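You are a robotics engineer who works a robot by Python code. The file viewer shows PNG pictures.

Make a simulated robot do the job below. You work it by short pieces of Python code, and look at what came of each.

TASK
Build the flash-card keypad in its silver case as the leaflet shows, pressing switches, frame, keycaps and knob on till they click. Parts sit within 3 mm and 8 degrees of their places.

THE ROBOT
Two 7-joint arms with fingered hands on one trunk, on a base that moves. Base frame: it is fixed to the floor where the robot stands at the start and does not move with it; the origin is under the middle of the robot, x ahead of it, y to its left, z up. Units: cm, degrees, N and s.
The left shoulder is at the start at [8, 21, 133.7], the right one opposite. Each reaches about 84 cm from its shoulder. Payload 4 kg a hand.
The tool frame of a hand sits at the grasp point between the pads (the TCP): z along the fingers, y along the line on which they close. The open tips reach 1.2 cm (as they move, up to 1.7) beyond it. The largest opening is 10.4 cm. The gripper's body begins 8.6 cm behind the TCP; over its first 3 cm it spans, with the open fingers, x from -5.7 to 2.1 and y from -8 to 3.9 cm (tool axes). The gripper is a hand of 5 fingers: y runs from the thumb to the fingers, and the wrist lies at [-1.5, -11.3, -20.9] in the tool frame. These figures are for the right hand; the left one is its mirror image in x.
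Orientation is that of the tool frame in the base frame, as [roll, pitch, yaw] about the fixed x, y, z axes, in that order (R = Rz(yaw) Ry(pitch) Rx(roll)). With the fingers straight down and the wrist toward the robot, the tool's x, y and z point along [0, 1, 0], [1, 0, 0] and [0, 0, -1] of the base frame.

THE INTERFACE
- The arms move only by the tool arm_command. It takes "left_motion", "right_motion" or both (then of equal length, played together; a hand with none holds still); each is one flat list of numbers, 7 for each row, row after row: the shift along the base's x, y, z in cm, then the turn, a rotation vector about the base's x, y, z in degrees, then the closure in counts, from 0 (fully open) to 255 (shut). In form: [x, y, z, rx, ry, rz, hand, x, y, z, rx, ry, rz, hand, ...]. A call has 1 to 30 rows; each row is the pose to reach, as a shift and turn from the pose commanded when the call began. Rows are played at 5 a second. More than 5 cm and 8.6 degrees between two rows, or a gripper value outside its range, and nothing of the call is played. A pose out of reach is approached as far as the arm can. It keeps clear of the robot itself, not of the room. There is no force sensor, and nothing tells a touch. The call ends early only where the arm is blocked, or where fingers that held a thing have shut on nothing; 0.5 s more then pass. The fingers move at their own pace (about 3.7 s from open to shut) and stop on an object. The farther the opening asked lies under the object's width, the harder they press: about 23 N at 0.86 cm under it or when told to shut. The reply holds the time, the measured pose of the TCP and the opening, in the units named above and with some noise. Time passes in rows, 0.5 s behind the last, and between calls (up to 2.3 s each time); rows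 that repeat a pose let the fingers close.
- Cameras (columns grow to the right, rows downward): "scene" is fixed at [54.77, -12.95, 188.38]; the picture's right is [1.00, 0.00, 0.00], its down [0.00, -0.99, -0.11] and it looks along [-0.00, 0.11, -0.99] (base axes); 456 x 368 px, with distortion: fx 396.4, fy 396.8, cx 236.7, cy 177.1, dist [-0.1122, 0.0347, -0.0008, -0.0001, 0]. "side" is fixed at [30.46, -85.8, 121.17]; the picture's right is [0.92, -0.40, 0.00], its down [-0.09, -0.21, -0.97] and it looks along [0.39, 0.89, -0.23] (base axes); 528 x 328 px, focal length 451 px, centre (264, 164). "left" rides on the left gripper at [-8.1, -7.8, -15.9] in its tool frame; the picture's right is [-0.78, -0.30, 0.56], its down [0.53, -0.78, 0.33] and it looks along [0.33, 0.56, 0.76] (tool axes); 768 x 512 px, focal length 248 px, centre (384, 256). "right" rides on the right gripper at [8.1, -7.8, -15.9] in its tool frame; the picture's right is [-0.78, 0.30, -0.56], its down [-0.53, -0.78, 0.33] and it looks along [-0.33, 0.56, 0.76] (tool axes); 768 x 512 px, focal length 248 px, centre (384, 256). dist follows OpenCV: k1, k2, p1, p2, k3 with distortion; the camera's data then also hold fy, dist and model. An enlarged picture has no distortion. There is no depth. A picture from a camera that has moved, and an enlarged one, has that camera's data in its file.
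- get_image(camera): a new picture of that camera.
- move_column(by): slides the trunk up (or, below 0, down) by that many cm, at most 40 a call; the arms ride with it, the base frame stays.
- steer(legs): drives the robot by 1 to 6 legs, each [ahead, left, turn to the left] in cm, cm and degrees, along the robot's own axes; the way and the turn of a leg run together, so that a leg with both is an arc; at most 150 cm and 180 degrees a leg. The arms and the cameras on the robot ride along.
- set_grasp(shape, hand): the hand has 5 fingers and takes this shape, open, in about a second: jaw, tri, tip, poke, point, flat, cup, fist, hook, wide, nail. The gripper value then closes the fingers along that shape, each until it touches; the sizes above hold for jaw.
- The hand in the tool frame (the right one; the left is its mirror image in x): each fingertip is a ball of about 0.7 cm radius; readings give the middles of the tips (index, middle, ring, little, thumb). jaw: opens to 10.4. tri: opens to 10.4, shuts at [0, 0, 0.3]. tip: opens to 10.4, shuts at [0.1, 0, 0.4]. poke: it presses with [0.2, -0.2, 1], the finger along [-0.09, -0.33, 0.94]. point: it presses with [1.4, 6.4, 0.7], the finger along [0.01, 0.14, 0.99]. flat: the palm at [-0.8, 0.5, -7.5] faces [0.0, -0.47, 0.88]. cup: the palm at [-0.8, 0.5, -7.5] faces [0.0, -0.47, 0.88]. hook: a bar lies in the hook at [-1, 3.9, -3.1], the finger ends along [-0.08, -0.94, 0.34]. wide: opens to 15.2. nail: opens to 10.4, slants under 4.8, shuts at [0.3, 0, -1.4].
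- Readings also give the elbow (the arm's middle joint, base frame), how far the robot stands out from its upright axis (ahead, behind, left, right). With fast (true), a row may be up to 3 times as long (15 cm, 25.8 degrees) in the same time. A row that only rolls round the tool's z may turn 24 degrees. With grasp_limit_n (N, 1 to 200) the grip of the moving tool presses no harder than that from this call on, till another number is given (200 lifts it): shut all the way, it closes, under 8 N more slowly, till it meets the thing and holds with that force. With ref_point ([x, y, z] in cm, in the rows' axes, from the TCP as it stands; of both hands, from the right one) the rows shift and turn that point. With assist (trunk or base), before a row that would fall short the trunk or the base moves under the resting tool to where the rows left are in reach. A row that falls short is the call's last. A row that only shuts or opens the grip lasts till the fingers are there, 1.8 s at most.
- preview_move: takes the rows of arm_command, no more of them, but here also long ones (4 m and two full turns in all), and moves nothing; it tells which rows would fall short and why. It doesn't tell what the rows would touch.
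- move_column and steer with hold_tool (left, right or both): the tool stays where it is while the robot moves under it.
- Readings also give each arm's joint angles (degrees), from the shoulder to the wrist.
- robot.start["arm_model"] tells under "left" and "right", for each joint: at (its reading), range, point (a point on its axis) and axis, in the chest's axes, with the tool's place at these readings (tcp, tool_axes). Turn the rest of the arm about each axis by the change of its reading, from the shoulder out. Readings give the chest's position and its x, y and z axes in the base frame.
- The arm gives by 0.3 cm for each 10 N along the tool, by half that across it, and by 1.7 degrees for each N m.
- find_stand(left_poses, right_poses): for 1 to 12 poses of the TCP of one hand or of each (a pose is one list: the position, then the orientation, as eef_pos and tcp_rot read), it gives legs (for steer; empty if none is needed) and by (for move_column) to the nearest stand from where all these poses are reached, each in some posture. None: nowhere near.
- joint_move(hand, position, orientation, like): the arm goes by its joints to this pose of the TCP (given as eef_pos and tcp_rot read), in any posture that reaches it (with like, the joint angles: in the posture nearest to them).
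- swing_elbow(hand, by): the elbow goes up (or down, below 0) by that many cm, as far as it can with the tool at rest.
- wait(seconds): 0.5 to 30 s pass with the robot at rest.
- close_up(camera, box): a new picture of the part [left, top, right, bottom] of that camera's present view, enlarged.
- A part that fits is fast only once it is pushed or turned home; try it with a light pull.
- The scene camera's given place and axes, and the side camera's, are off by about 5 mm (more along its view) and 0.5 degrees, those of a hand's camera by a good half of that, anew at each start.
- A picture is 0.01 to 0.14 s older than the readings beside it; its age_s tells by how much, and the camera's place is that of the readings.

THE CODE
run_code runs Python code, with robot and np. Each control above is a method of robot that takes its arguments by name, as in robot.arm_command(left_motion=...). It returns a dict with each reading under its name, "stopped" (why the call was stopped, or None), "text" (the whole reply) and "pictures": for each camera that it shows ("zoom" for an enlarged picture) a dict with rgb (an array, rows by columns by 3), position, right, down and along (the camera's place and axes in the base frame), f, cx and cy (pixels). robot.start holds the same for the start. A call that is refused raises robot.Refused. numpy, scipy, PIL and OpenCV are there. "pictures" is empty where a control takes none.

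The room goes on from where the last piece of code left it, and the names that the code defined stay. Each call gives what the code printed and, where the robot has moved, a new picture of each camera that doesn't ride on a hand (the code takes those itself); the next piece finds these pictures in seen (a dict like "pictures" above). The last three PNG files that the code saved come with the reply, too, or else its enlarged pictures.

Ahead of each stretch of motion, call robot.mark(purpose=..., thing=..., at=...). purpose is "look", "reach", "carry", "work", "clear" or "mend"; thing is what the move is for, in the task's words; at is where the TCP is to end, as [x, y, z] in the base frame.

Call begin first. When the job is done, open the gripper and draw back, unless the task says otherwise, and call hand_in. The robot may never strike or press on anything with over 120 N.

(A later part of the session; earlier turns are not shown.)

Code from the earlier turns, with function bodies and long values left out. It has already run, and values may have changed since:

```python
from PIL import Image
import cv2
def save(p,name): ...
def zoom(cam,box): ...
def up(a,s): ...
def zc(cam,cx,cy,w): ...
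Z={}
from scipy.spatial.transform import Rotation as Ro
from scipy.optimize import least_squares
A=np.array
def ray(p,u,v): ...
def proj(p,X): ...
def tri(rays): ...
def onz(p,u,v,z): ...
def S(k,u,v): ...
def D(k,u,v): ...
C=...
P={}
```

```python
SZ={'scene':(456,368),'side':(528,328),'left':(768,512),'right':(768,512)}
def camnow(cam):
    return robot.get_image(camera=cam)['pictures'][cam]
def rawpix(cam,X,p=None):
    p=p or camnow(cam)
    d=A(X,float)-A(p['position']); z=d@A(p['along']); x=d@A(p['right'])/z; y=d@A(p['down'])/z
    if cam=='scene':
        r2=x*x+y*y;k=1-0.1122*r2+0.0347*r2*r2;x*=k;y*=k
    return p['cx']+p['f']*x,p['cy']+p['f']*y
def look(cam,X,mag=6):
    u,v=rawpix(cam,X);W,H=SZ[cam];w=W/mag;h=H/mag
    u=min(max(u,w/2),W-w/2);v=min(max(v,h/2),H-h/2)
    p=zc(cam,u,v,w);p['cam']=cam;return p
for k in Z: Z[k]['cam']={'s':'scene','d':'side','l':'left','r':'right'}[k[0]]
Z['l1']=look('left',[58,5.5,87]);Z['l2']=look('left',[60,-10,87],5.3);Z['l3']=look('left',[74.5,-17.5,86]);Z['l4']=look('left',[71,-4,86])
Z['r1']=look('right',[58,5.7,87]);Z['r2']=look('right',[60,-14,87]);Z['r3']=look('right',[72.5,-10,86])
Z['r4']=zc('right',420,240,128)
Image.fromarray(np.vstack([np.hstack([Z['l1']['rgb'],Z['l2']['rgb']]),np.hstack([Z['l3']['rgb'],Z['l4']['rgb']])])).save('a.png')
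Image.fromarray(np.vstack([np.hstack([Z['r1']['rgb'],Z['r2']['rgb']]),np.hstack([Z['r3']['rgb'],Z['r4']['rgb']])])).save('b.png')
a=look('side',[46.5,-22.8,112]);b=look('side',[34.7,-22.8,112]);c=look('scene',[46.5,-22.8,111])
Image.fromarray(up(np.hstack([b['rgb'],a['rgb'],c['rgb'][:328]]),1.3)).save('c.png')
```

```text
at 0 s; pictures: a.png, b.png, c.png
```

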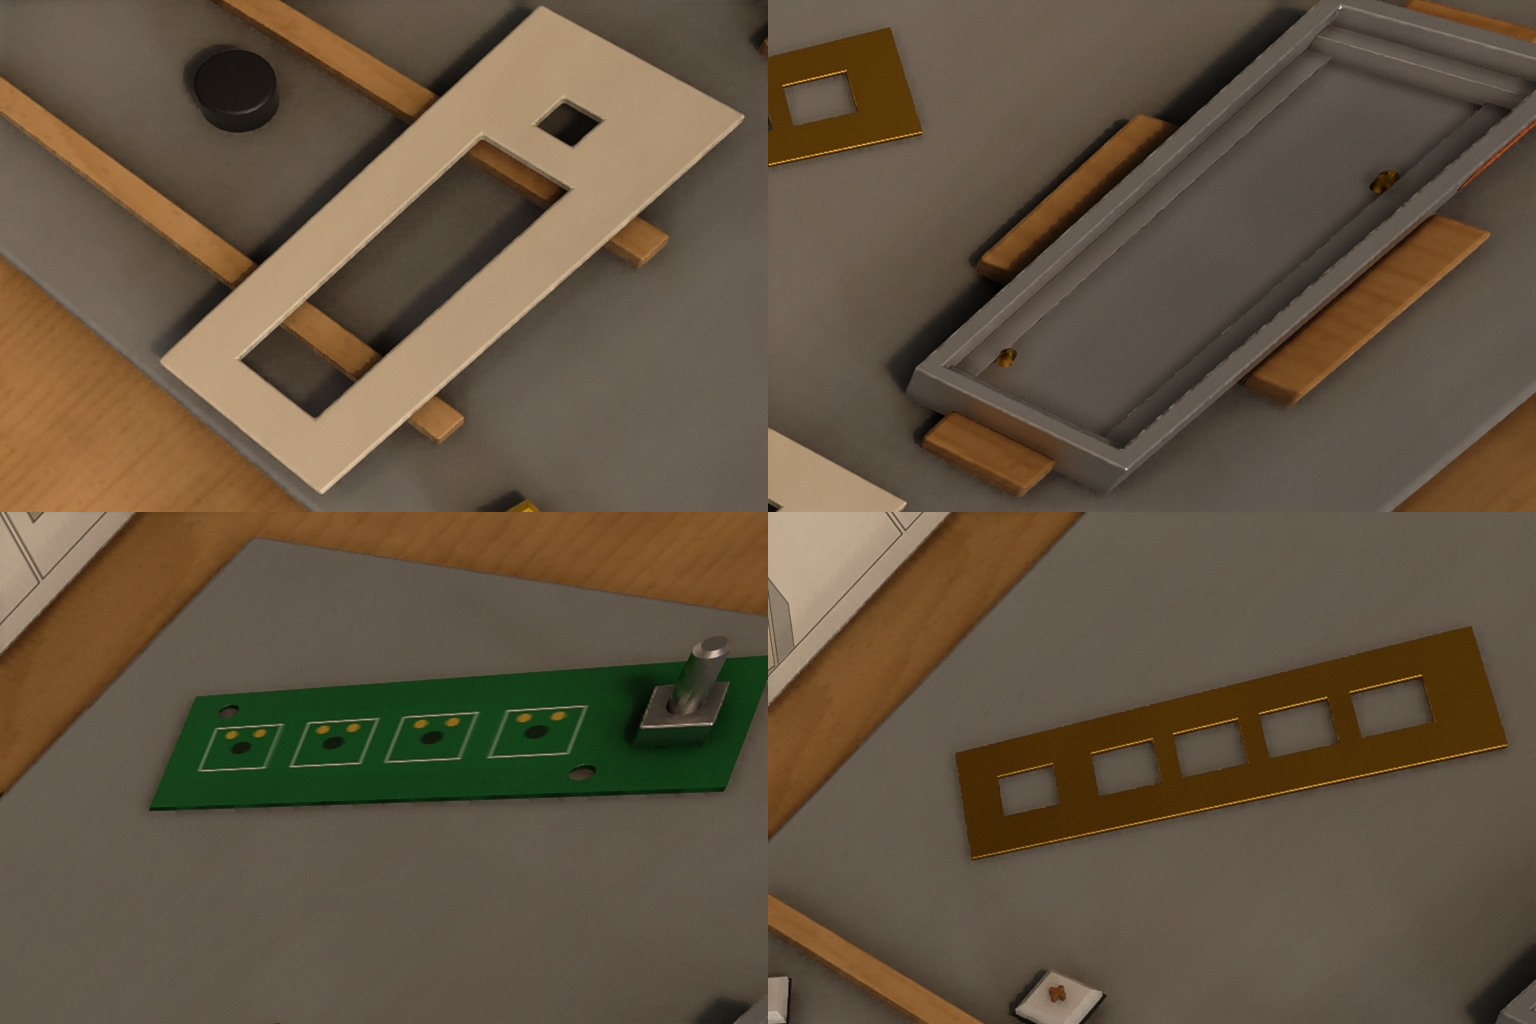

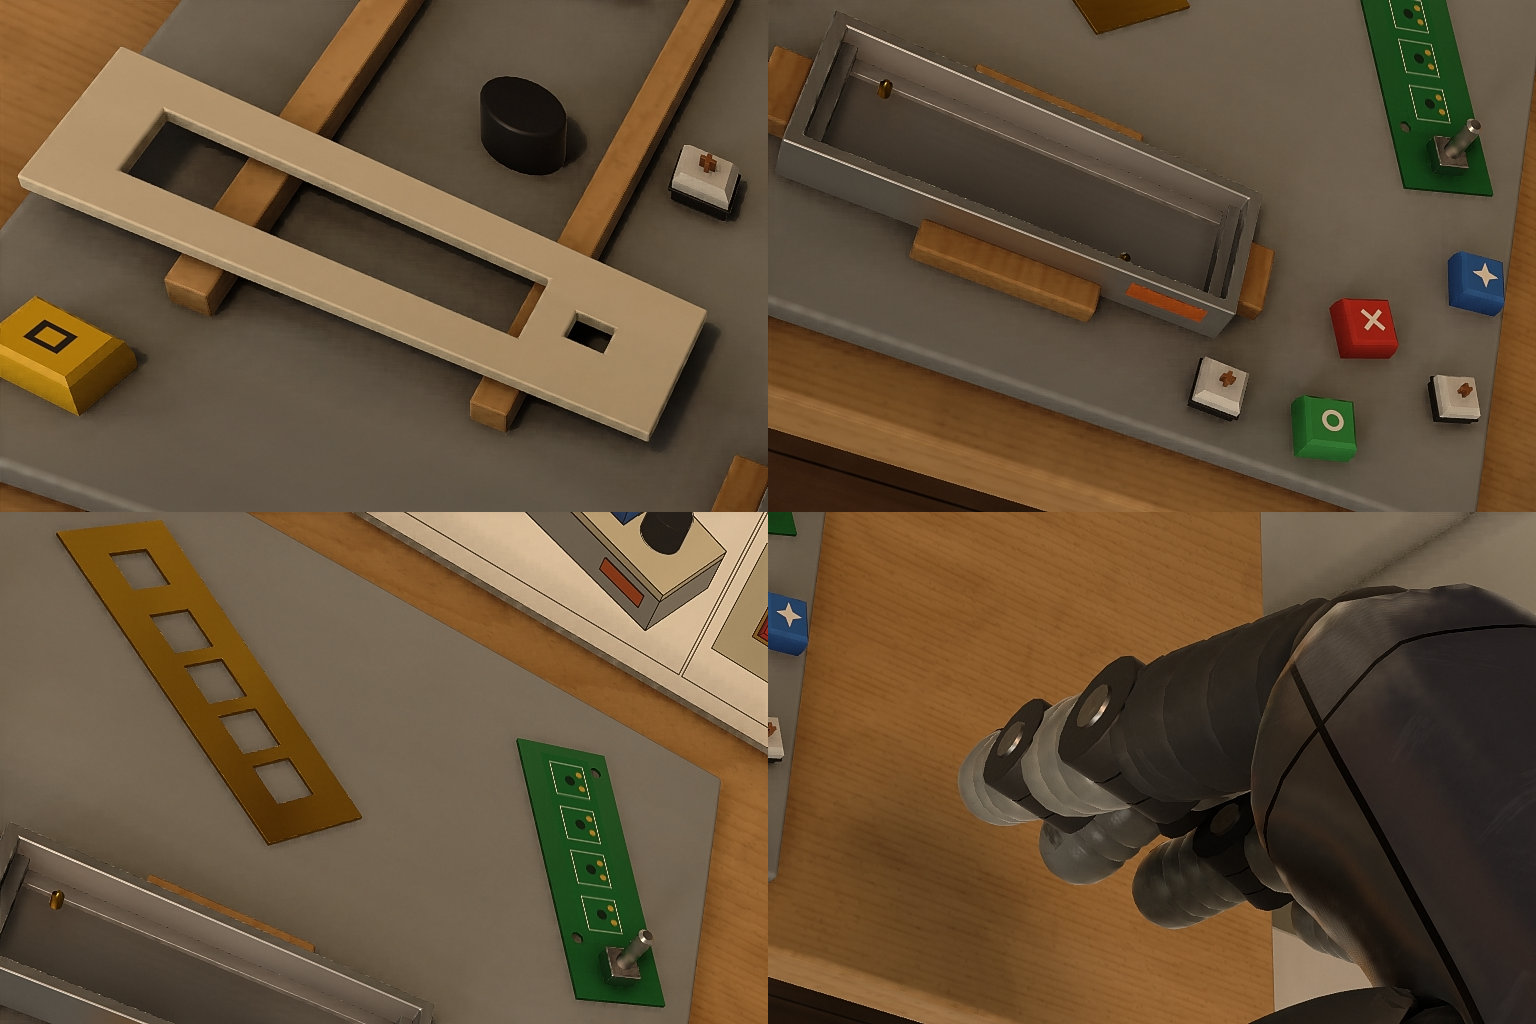

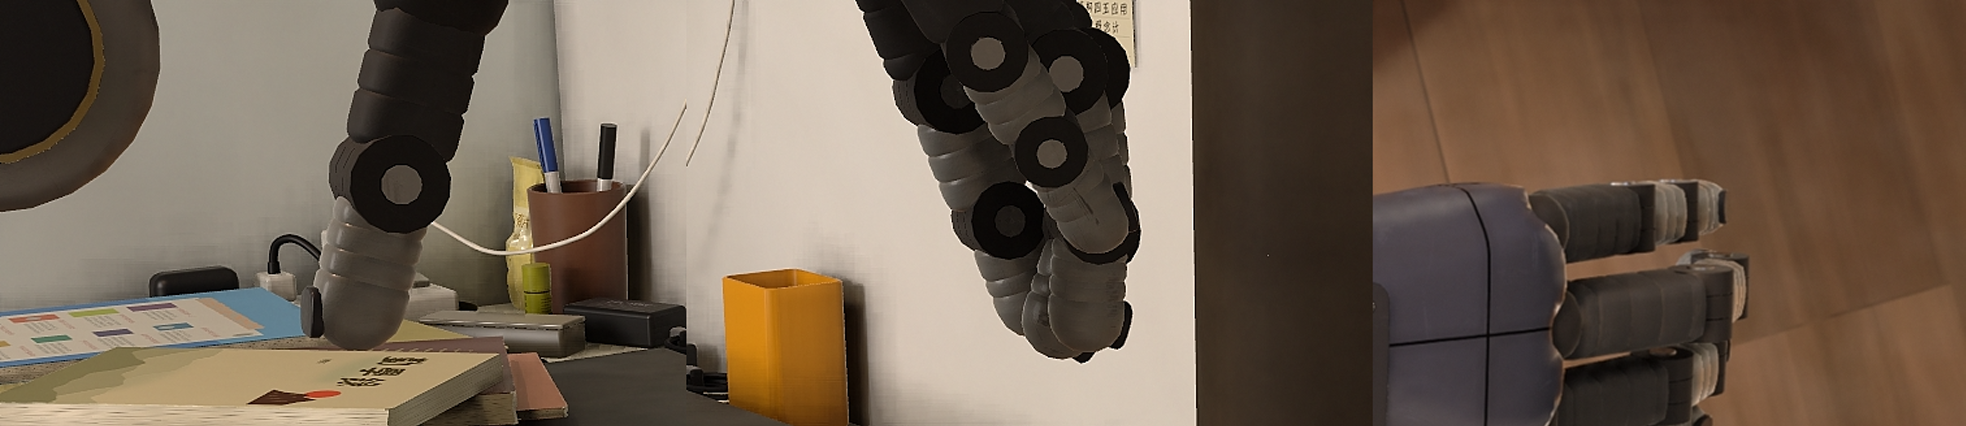

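```python
for i in range(4):
    r=robot.get_image(camera='right');p=r['pictures']['right'];print(p['position'],p['right'],p['along'],[k for k in r.keys()],r['text'])
for i in range(4):
    p=zc('right',420,240,128);print(p['position'],np.round(A(p['right'])*1000,1),np.round(A(p['along'])*1000,1),p['f'],p['cx'],p['cy'])
OBS=[]
for k,(a,b) in C.items(): OBS+= [(k,)+a,(k,)+b]
def H(k,d):
    for n,(u,v) in d.items(): OBS.append((n,k,u%768,v%512))
H('l1',dict(fr1=(321,489),fr2=(160,359),fr3=(541,6),fr4=(744,116),knob=(236,83)))
H('l2',dict(ca1=(1127,470),ca2=(915,368)))
H('l3',dict(pc2=(150,807),pc3=(196,697),pc1=(726,787),shaft=(712,645)))
H('l4',dict(pl1=(971,857),pl2=(955,753),pl3=(1472,627),pl4=(1508,743),swA=(1057,991)))
H('r1',dict(fr1=(19,177),fr2=(121,46),fr3=(707,311),fr4=(649,433),knob=(523,103),yel=(49,336)))
H('r2',dict(ca1=(782,140),ca2=(837,11),ca3=(1261,193),ca4=(1231,313),pin=(885,81),shaft=(1474,125),red=(1373,320),grn=(1333,420),blu=(1485,275),swC=(1229,377),swD=(1467,388)))
H('r3',dict(pl1=(56,532),pl2=(162,520),pl3=(361,817),pl4=(269,843),pc2=(517,739),pc3=(604,756),pc4=(665,1005),pc1=(576,998)))
CAMS=['scene','side','left','right']
CAL={c:np.zeros(6) for c in CAMS}
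def corr(p,cal=None):
    c=(cal or CAL)[p['cam']]
    R=np.stack([p['right'],p['down'],p['along']],1);U,_,Vt=np.linalg.svd(R);R=U@Vt
    R2=R@Ro.from_rotvec(np.radians(c[3:6])).as_matrix()
    q=dict(p);q.update(position=A(p['position'])+R@c[:3],right=R2[:,0],down=R2[:,1],along=R2[:,2]);return q
LEVEL=[['fr1','fr2','fr3','fr4'],['ca1','ca2','ca3','ca4'],['pl1','pl2','pl3','pl4'],['pc1','pc2','pc3','pc4'],['yel','red','grn','blu'],['swA','swB','swC','swD']]
def BA(verbose=True):
    global CAL
    names=sorted(set(o[0] for o in OBS))
    def unpack(x): return {c:x[6*i:6*i+6] for i,c in enumerate(CAMS)},{n:x[24+3*i:27+3*i] for i,n in enumerate(names)}
    def f(x):
        cal,Q=unpack(x);cp={k:corr(Z[k],cal) for k in set(o[1] for o in OBS)};r=[]
        for n,k,u,v in OBS: r+=list((proj(cp[k],Q[n])-[u,v])/Z[k].get('sig',1.0 if Z[k]['cam'] in('scene','side') else 2.0))
        for c in CAMS: r+=list(cal[c]/(A([.4,.4,.7,.4,.4,.4])*(1 if c in('scene','side') else .55)))
        for L in LEVEL:
            z=A([Q[n][2] for n in L]);r+=list((z-z.mean())/.015)
        return A(r)
    x0=np.concatenate([CAL[c] for c in CAMS]+[P[n] for n in names])
    s=least_squares(f,x0,loss='soft_l1');CAL,Q=unpack(s.x);P.update(Q)
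    cov=np.linalg.inv(s.jac.T@s.jac);sd=np.sqrt(np.diag(cov))
    if verbose:
        print('rms',np.sqrt(np.mean(s.fun**2)));print(CAL);print('sd pt',sd[24:27])
        for n in names: print(n,P[n],end='; ')
        for i,o in enumerate(OBS):
            if np.abs(s.fun[2*i:2*i+2]).max()>2: print('\nres',o,s.fun[2*i:2*i+2])
BA()
print()
for n in ['fr','ca','pl','pc']:
    print(n,A([np.linalg.norm(P[n+str(i+1)]-P[n+str((i+1)%4+1)]) for i in range(4)]))
```

```text
[ 32.9  -14.65 126.88] [ 0.296 -0.777  0.555] [ 0.555 -0.333 -0.762] ['stopped', 'text', 'taken', 'pictures'] taken
[ 32.9  -14.65 126.88] [ 0.296 -0.777  0.555] [ 0.555 -0.333 -0.762] ['stopped', 'text', 'taken', 'pictures'] taken
[ 32.9  -14.65 126.88] [ 0.296 -0.777  0.555] [ 0.555 -0.333 -0.762] ['stopped', 'text', 'taken', 'pictures'] taken
[ 32.9  -14.65 126.88] [ 0.296 -0.777  0.555] [ 0.555 -0.333 -0.762] ['stopped', 'text', 'taken', 'pictures'] taken
[ 32.9  -14.65 126.88] [ 296.1 -777.2  555.3] [ 554.7 -333.4 -762.3] 1485.0 168.2 351.9
[ 32.9  -14.65 126.88] [ 296.1 -777.2  555.3] [ 554.7 -333.4 -762.3] 1485.0 168.2 351.9
[ 32.9  -14.65 126.88] [ 296.1 -777.2  555.3] [ 554.7 -333.4 -762.3] 1485.0 168.2 351.9
[ 32.9  -14.65 126.88] [ 296.1 -777.2  555.3] [ 554.7 -333.4 -762.3] 1485.0 168.2 351.9
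rms 0.35840847411324517
{'scene': array([-0.269, -0.016, -0.136, -0.224, -0.127, -0.162]), 'side': array([ 0.022, -0.233,  0.117, -0.019,  0.087, -0.032]), 'left': array([-0.038, -0.048,  0.475, -0.089, -0.102,  0.257]), 'right': array([ 0.014,  0.088,  0.053, -0.125,  0.137, -0.325])}
sd pt [0.273 0.217 0.375]
blu [ 66.902 -23.535  87.181]; ca1 [55.673 -5.143 87.884]; ca2 [60.058 -3.889 87.882]; ca3 [ 63.511 -15.852  87.883]; ca4 [ 59.149 -17.065  87.89 ]; fr1 [53.844 10.334 87.488]; fr2 [58.215 11.618 87.491]; fr3 [61.653 -0.36  87.49 ]; fr4 [57.285 -1.605 87.489]; grn [ 58.345 -21.356  87.179]; knob [63.683  6.021 87.627]; mat1 [47.823  8.936 86.034]; mat3 [ 83.196 -20.266  86.013]; mat4 [ 58.314 -27.463  86.047]; pc1 [ 68.808 -19.751  86.218]; pc2 [ 77.281 -13.14   86.226]; pc3 [ 79.534 -15.999  86.228]; pc4 [ 71.08  -22.632  86.224]; pin [59.542 -5.793 87.142]; pl1 [71.447  1.346 86.249]; pl2 [74.725 -0.302 86.251]; pl3 [ 69.542 -10.649  86.25 ]; pl4 [66.252 -9.009 86.252]; rail1 [74.018  6.271 86.874]; rail2 [55.757  0.979 86.907]; red [ 62.473 -20.922  87.18 ]; shaft [ 70.884 -20.411  88.66 ]; swA [66.018  2.4   87.627]; swB [70.747  8.273 87.63 ]; swC [ 57.327 -17.956  87.63 ]; swD [ 62.091 -24.643  87.628]; yel [51.046  7.634 87.184]; 
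fr [ 4.555 12.462  4.541 12.425]
ca [ 4.561 12.451  4.528 12.418]
pl [ 3.668 11.572  3.675 11.585]
pc [10.747  3.64  10.745  3.669]
at 0 s; pictures: 054_zoom.png, 055_zoom.png, 056_zoom.png
```

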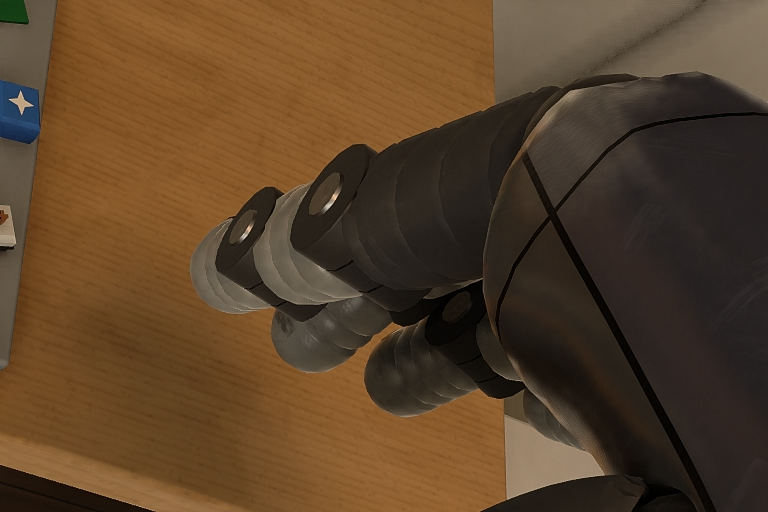

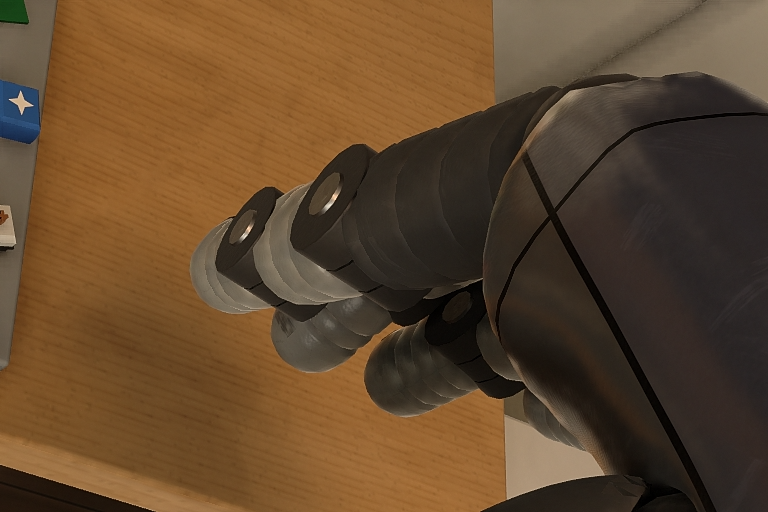

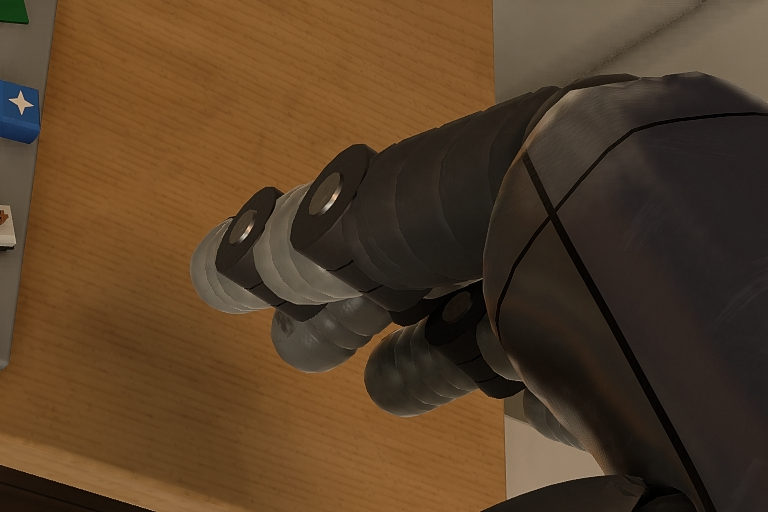

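```python
def ev(a): return A([np.cos(np.radians(a)),np.sin(np.radians(a)),0.])
def ortho(p,c,ang,z,w=14,h=6,s=100,grid=True):
    q=corr(p);U,V=np.meshgrid((np.arange(int(w*s))-w*s/2)/s,-(np.arange(int(h*s))-h*s/2)/s)
    X=A([c[0],c[1],z])+U[...,None]*ev(ang)+V[...,None]*ev(ang+90)
    m=(proj(q,X)-0.5).astype(np.float32);im=cv2.remap(p['rgb'],m[...,0],m[...,1],cv2.INTER_CUBIC)
    if grid:
        for i in range(-int(w/2),int(w/2)+1):
            for j in range(-int(h/2),int(h/2)+1):
                cv2.drawMarker(im,(int(w*s/2+i*s),int(h*s/2-j*s)),(0,255,255) if (i or j) else (255,0,255),cv2.MARKER_CROSS,6 if (i or j) else 14,1)
    return im
def ang(v): return np.degrees(np.arctan2(v[1],v[0]))
def cen(n): return np.mean([P[n+str(i)] for i in (1,2,3,4)],0)
def frames():
    global Cc,Ca,Bc,Ba,Lc,La,Fc,Fa
    Cc=cen('ca');Ca=ang(P['ca3']+P['ca4']-P['ca1']-P['ca2']);Fc=cen('fr');Fa=ang(P['fr3']+P['fr4']-P['fr1']-P['fr2'])
    Bc=cen('pc');Ba=ang(P['pc1']+P['pc4']-P['pc3']-P['pc2']);Lc=cen('pl');La=ang(P['pl1']+P['pl2']-P['pl3']-P['pl4'])
    print('case',Cc,Ca,'\npcb',Bc,Ba,'\nplate',Lc,La,'\nframe',Fc,Fa)
frames()
pp=look('scene',Lc);Z['s7']=pp
Image.fromarray(np.vstack([ortho(Z['s3'],Cc,Ca,Cc[2]),ortho(Z['s6'],Bc,Ba,Bc[2])])).save('a.png')
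Image.fromarray(np.vstack([ortho(pp,Lc,La,Lc[2]),ortho(Z['s1'],Fc,Fa,Fc[2])])).save('b.png')
Image.fromarray(up(Z['d3']['rgb'][30:300,60:460],4)).save('c.png')
```

```text
case [ 59.598 -10.487  87.885] -73.82227961919833 
pcb [ 74.176 -17.881  86.224] -141.96171234711727 
plate [70.491 -4.654 86.25 ] 63.375804109301086 
frame [57.749  4.997 87.49 ] -73.95340169506434
at 0 s; pictures: a.png, b.png, c.png
```

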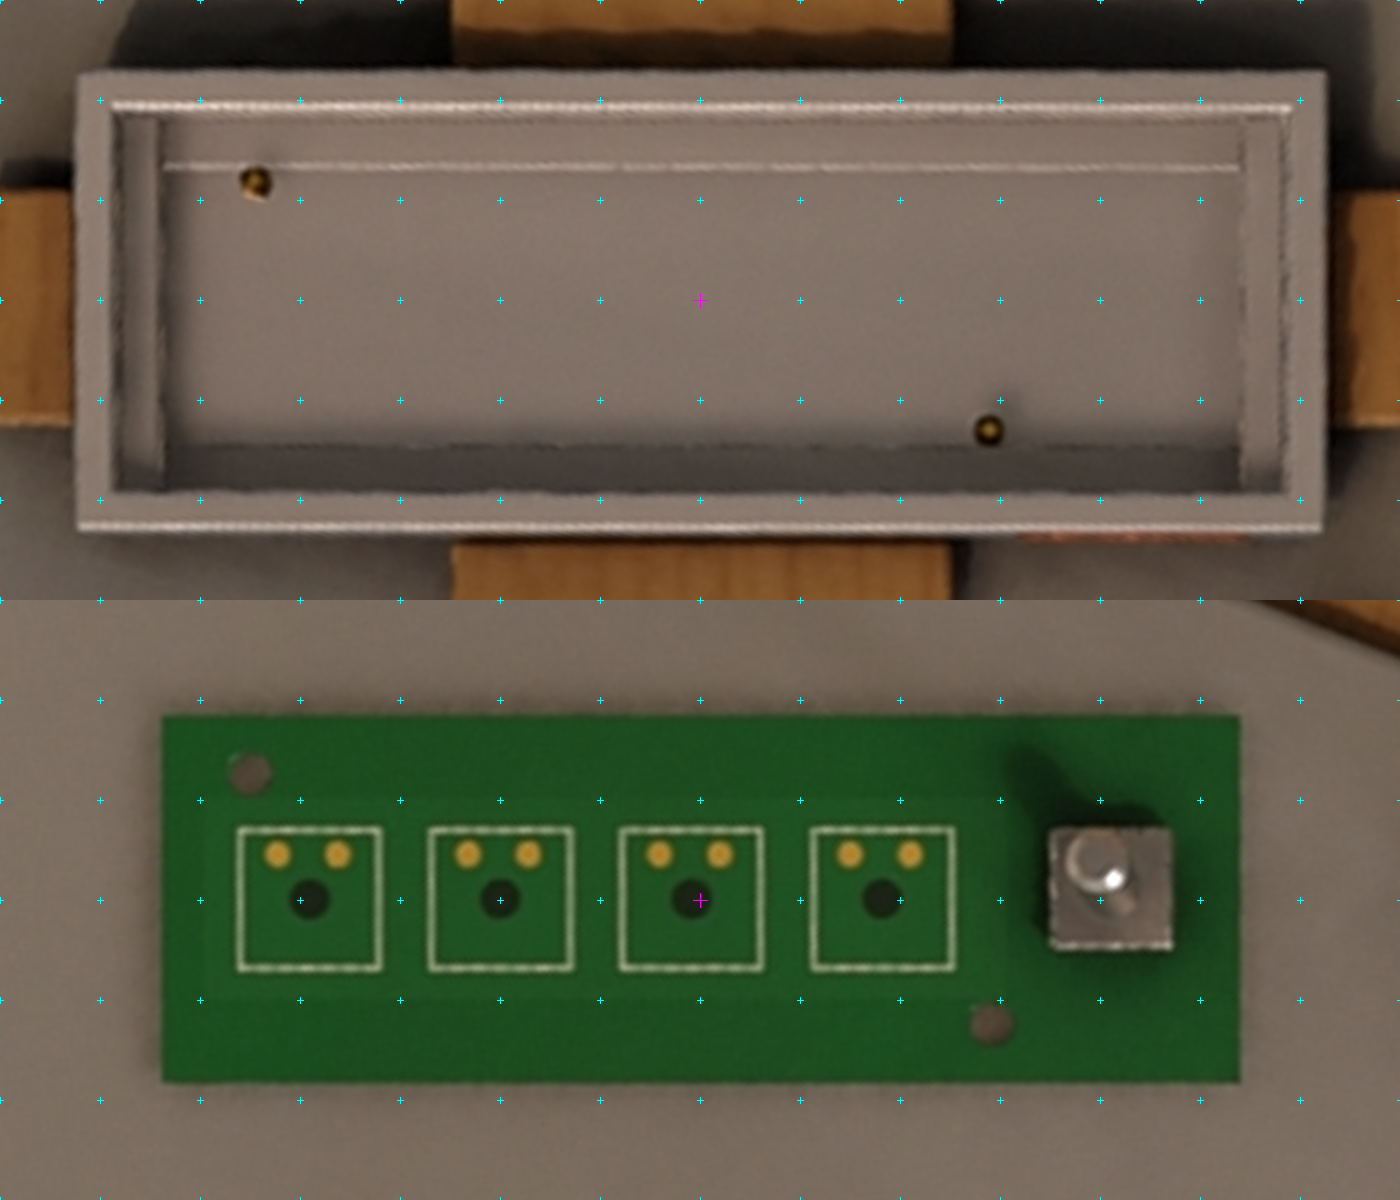

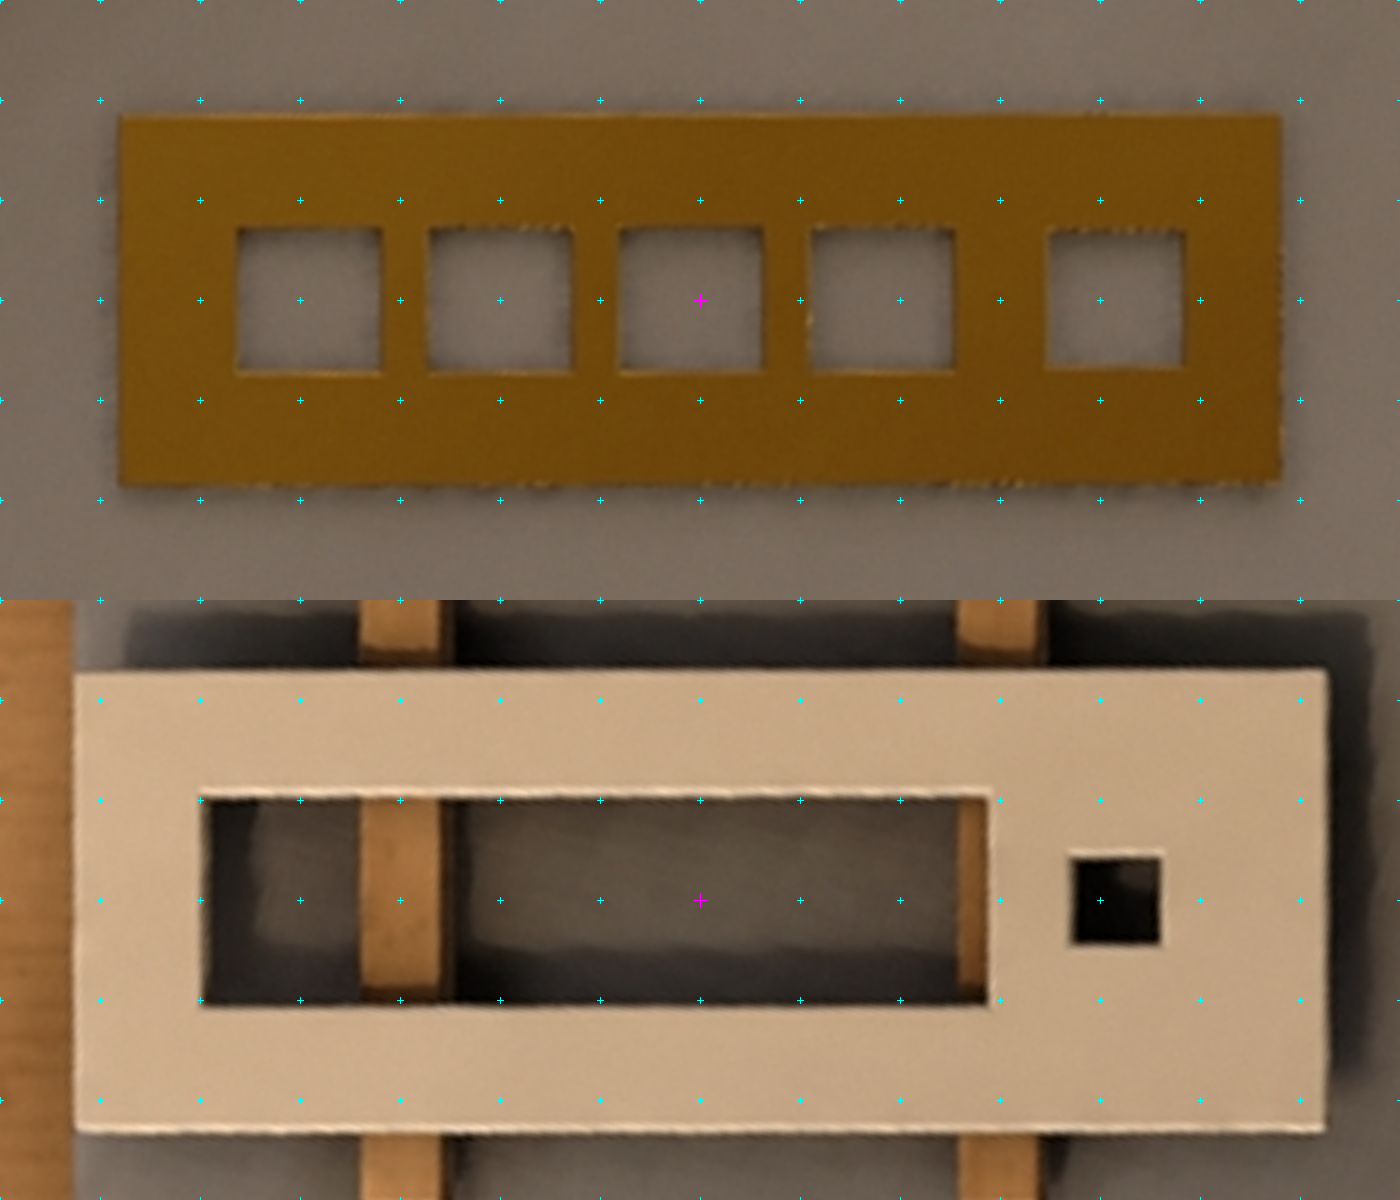

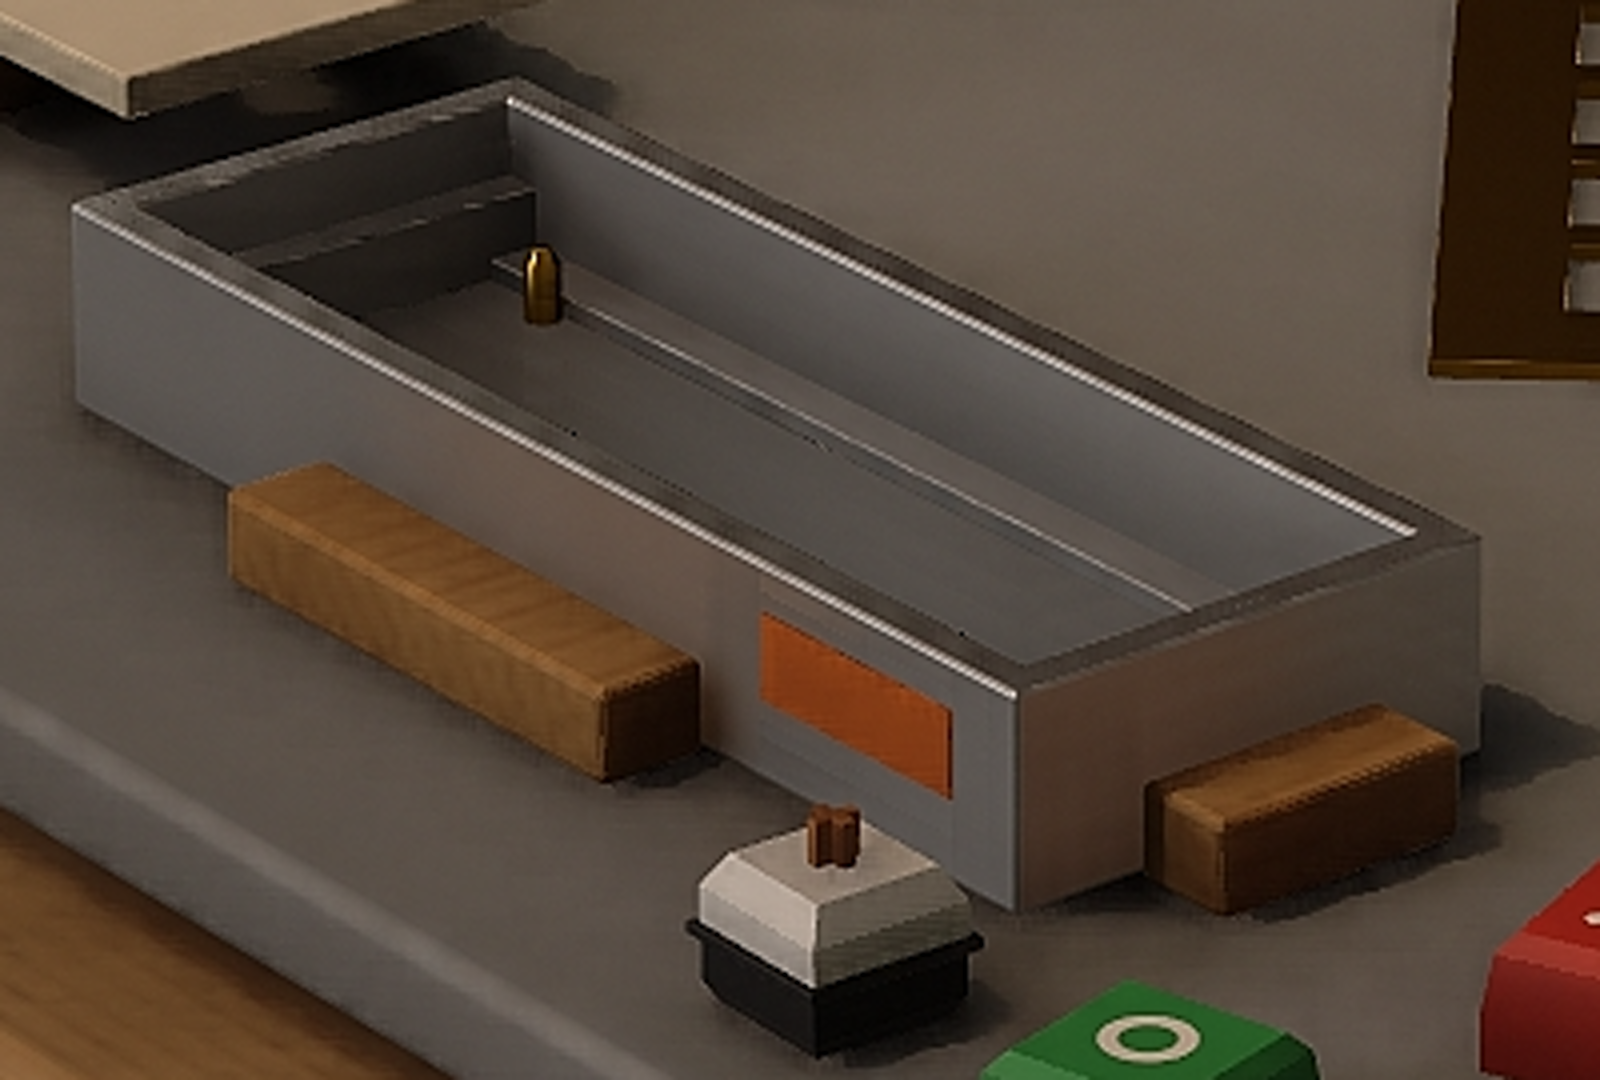

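```python
q=corr(Z['right0']);print('feet',onz(q,152,284,2),onz(q,312,315,2),'edge',onz(q,0,165,85),onz(q,390,283,85))
AM=robot.start['arm_model']
def fk(h,qq):
    m=AM[h];R=np.eye(3);t=np.zeros(3);pts=[]
    for i in range(7):
        p=A(m['point'][i]);pts.append(R@p+t);Ri=Ro.from_rotvec(A(m['axis'][i])*np.radians(qq[i]-m['at'][i])).as_matrix()
        t=t+R@(p-Ri@p);R=R@Ri
    return R@A(m['tcp'])+t,R@A(m['tool_axes']).T,pts
def Rt(th): return Ro.from_euler('xyz',[180,0,90+th],degrees=True).as_matrix()
def ik(h,p,R,q0):
    rg=A(AM[h]['range'])
    def f(x):
        a,b,_=fk(h,x);return np.r_[a-p,Ro.from_matrix(b@R.T).as_rotvec()*30,(x-q0)*.002]
    s=least_squares(f,np.clip(q0,rg[:,0]+.1,rg[:,1]-.1),bounds=(rg[:,0],rg[:,1]));return s.x,np.linalg.norm(s.fun[:6])
poses=[([70.9,-20.4,87.7],38),([60.75,-14.5,88.3],106),([70.5,-4.7,85.5],63),([65,-7,90],0),([59.6,-10.4,87],-74),([59.6,-10.4,90],-20),([57.3,-18,87],12),([62,-24.6,87],35),([66,2.4,87],20),([70.7,8.3,87],55),([70.7,8.3,87],-35),([57.7,5,87],16),([51,7.6,87],2),([58.5,-6.7,88],16)]
for dx in (0,12):
    q0=A(AM['right']['at'])
    for p,th in poses:
        q0,e=ik('right',A(p)-[.49+dx,.08,133.68],Rt(th),q0);print(dx,p,th,np.round(q0),round(e,2))
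print(robot.find_stand(right_poses=[p+[180,0,90+th] for p,th in poses[:3]+poses[4:5]+poses[6:]])['text'])
a=look('side',P['swC']-[0,0,.8]);u,v=proj(corr(a),P['swC']-[0,0,.8]).astype(int)
Image.fromarray(up(a['rgb'][v-50:v+90,u-50:u+140],8)).save('a.png');print(u-50,v-50);Z['d7']=a
```

```text
feet [50.393 16.157  2.   ] [ 67.942 -44.567   2.   ] edge [43.277 14.667 85.   ] [ 58.271 -36.796  85.   ]
0 [70.9, -20.4, 87.7] 38 [  8.  64.   9.   2.  29. -45. -68.] 0.65
0 [60.75, -14.5, 88.3] 106 [   4.   66.    7.    2.   28.  -81. -119.] 1.89
0 [70.5, -4.7, 85.5] 63 [ -6.  63.  10.   2.  31. -47. -81.] 4.11
0 [65, -7, 90] 0 [-24.  39.  18.  51. -19. -53.  12.] 0.0
0 [59.6, -10.4, 87] -74 [-27.  50.  11.  27. -46. -83. 103.] 0.0
0 [59.6, -10.4, 90] -20 [-20.  28.   3.  66. -25. -66.  41.] 0.0
0 [57.3, -18, 87] 12 [ -2.  20.   5.  72.   9. -56. -18.] 0.0
0 [62, -24.6, 87] 35 [ 11.  38.   7.  47.  27. -63. -60.] 0.0
0 [66, 2.4, 87] 20 [-21.  49.   1.  29.  -1. -41.   1.] 0.0
0 [70.7, 8.3, 87] 55 [-19.  65.  17.   2.  17. -36. -58.] 4.96
0 [70.7, 8.3, 87] -35 [-32.  65. -18.   2. -23. -53.  88.] 6.67
0 [57.7, 5, 87] 16 [-13.  35. -30.  55.   0. -52.  27.] 0.0
0 [51, 7.6, 87] 2 [-21.  28. -31.  64. -15. -65.  54.] 0.0
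0 [58.5, -6.7, 88] 16 [  4.  27. -27.  67.   8. -55.   7.] 0.0
12 [70.9, -20.4, 87.7] 38 [ 15.  30.  -8.  59.  32. -65. -52.] 0.0
12 [60.75, -14.5, 88.3] 106 [  14.   35.  -18.   54.   46.  -98. -104.] 0.0
12 [70.5, -4.7, 85.5] 63 [ -2.  38. -12.  44.  40. -62. -64.] 0.0
12 [65, -7, 90] 0 [-14.  16.  -8.  83. -12. -65.  24.] 0.0
12 [59.6, -10.4, 87] -74 [ -28.   25.   -4.   66.  -34. -100.  103.] 0.0
12 [59.6, -10.4, 90] -20 [-21.   7.  -4.  93. -26. -74.  47.] 0.0
12 [57.3, -18, 87] 12 [ -9.  -3.  11.  97.  10. -58. -16.] 0.0
12 [62, -24.6, 87] 35 [  7.  15.  16.  79.  28. -74. -61.] 0.0
12 [66, 2.4, 87] 20 [-30.  23.   5.  68.  -6. -54.   7.] 0.0
12 [70.7, 8.3, 87] 55 [-25.  43.   6.  38.  21. -52. -44.] 0.0
12 [70.7, 8.3, 87] -35 [-38.  57. -18.  14. -24. -68.  92.] 0.0
12 [57.7, 5, 87] 16 [-22.  13. -20.  81. -13. -61.  30.] 0.0
12 [51, 7.6, 87] 2 [-32.  11. -25.  84. -27. -73.  59.] 0.0
12 [58.5, -6.7, 88] 16 [-11.   3.  -9.  93.  -2. -59.   4.] 0.0
legs: [[22.5, 7.5, 0.0]]
by: 0.0
208 121
at 0 s; pictures: scene, side, a.png
```

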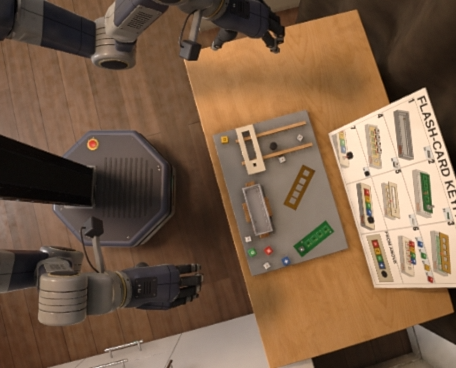

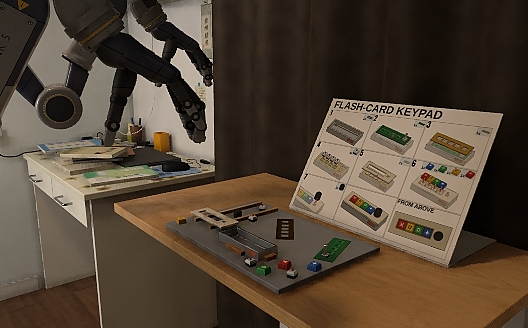

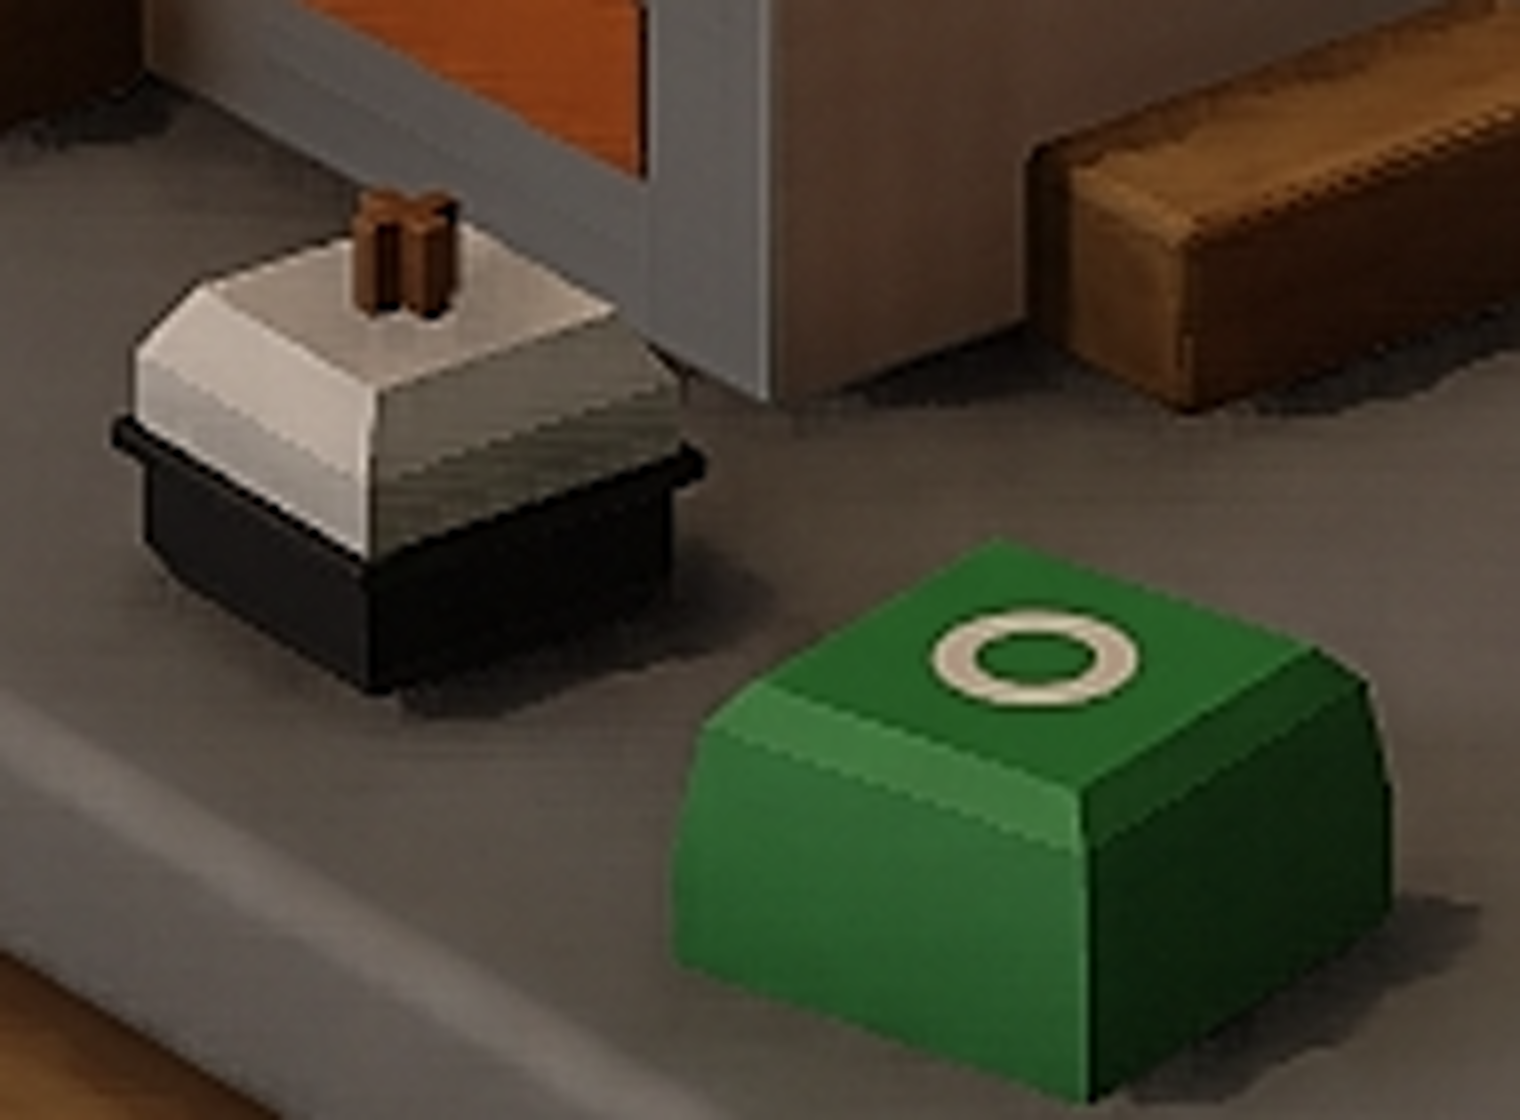

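```python
robot.mark(purpose='reach',thing='circuit board',at=[70.9,-20.4,88.5])
r=robot.steer(legs=[[15,0,0]]);print(r['text'])
r=robot.set_grasp(shape='tip',hand='right');print(r['text'])
RD=[r]
p=camnow('right');print({k:v for k,v in p.items() if k!='rgb'});save(p,'a.png')
```

```text
t: 2.1
left_eef_pos: [70.5, 20.46, 115.86]
left_tcp_rot: [-179.9, 0.0, 90.1]
left_finger_gap: 10.36
left_shape: jaw
left_fingertips: [[-0.58, 5.77, 0.27], [1.0, 5.85, 0.43], [2.77, 6.04, 0.05], [4.26, 5.68, -1.87], [-0.04, -5.9, 0.19]]
left_joint angles: [4.9, 46.2, -4.9, 98.5, 3.9, -107.4, 2.1]
left_elbow: [42.95, 23.4, 111.5]
right_eef_pos: [55.63, -22.89, 110.79]
right_tcp_rot: [-179.8, -0.1, 90.1]
right_finger_gap: 10.35
right_shape: jaw
right_fingertips: [[0.56, 5.86, 0.31], [-1.06, 5.9, 0.45], [-2.85, 5.88, -0.04], [-4.3, 5.71, -1.84], [0.07, -5.89, 0.29]]
right_joint angles: [17.9, 20.1, -9.5, 130.8, 8.7, -113.5, -1.7]
right_elbow: [31.02, -23.69, 104.69]
trunk travel left (down, up): [-71.2, 12.8]
robot x, y, heading: [15.22, -0.05, -0.0]
stands out: [63.3, 27.0, 28.0, 29.1]
chest position: [15.32, 0.02, 133.65]
chest axes: [[1.0, 0.0019, -0.003], [-0.0019, 1.0, 0.0001], [0.003, -0.0001, 1.0]]
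t: 3.0
left_eef_pos: [70.45, 20.44, 116.07]
left_tcp_rot: [-179.9, 0.0, 90.1]
left_finger_gap: 10.36
left_shape: jaw
left_fingertips: [[-0.58, 5.77, 0.27], [1.0, 5.85, 0.43], [2.77, 6.04, 0.05], [4.26, 5.68, -1.87], [-0.04, -5.9, 0.19]]
left_joint angles: [4.9, 46.2, -4.9, 98.4, 3.9, -107.4, 2.1]
left_elbow: [42.95, 23.4, 111.5]
right_eef_pos: [55.62, -22.83, 110.89]
right_tcp_rot: [-179.8, -0.1, 90.1]
right_finger_gap: 10.36
right_shape: tip
right_fingertips: [[0.02, 5.75, 0.34], [-0.91, -0.26, -4.22], [-2.49, -0.68, -5.06], [-3.72, -0.84, -5.58], [0.07, -5.89, 0.29]]
right_joint angles: [17.9, 20.1, -9.5, 130.8, 8.7, -113.4, -1.7]
right_elbow: [31.02, -23.69, 104.69]
trunk travel left (down, up): [-71.2, 12.8]
robot x, y, heading: [15.2, -0.05, -0.0]
stands out: [63.2, 27.0, 28.0, 29.2]
chest position: [15.14, -0.09, 133.64]
chest axes: [[1.0, 0.0019, -0.0022], [-0.0019, 1.0, 0.0001], [0.0022, -0.0001, 1.0]]
{'position': array([ 47.71, -14.64, 126.87]), 'right': array([ 0.297, -0.776,  0.555]), 'down': array([-0.777, -0.535, -0.332]), 'along': array([ 0.555, -0.333, -0.762]), 'f': 247.7, 'cx': 384.0, 'cy': 256.0, 'age_s': 0.03}
at 3 s; pictures: scene, side, a.png
```

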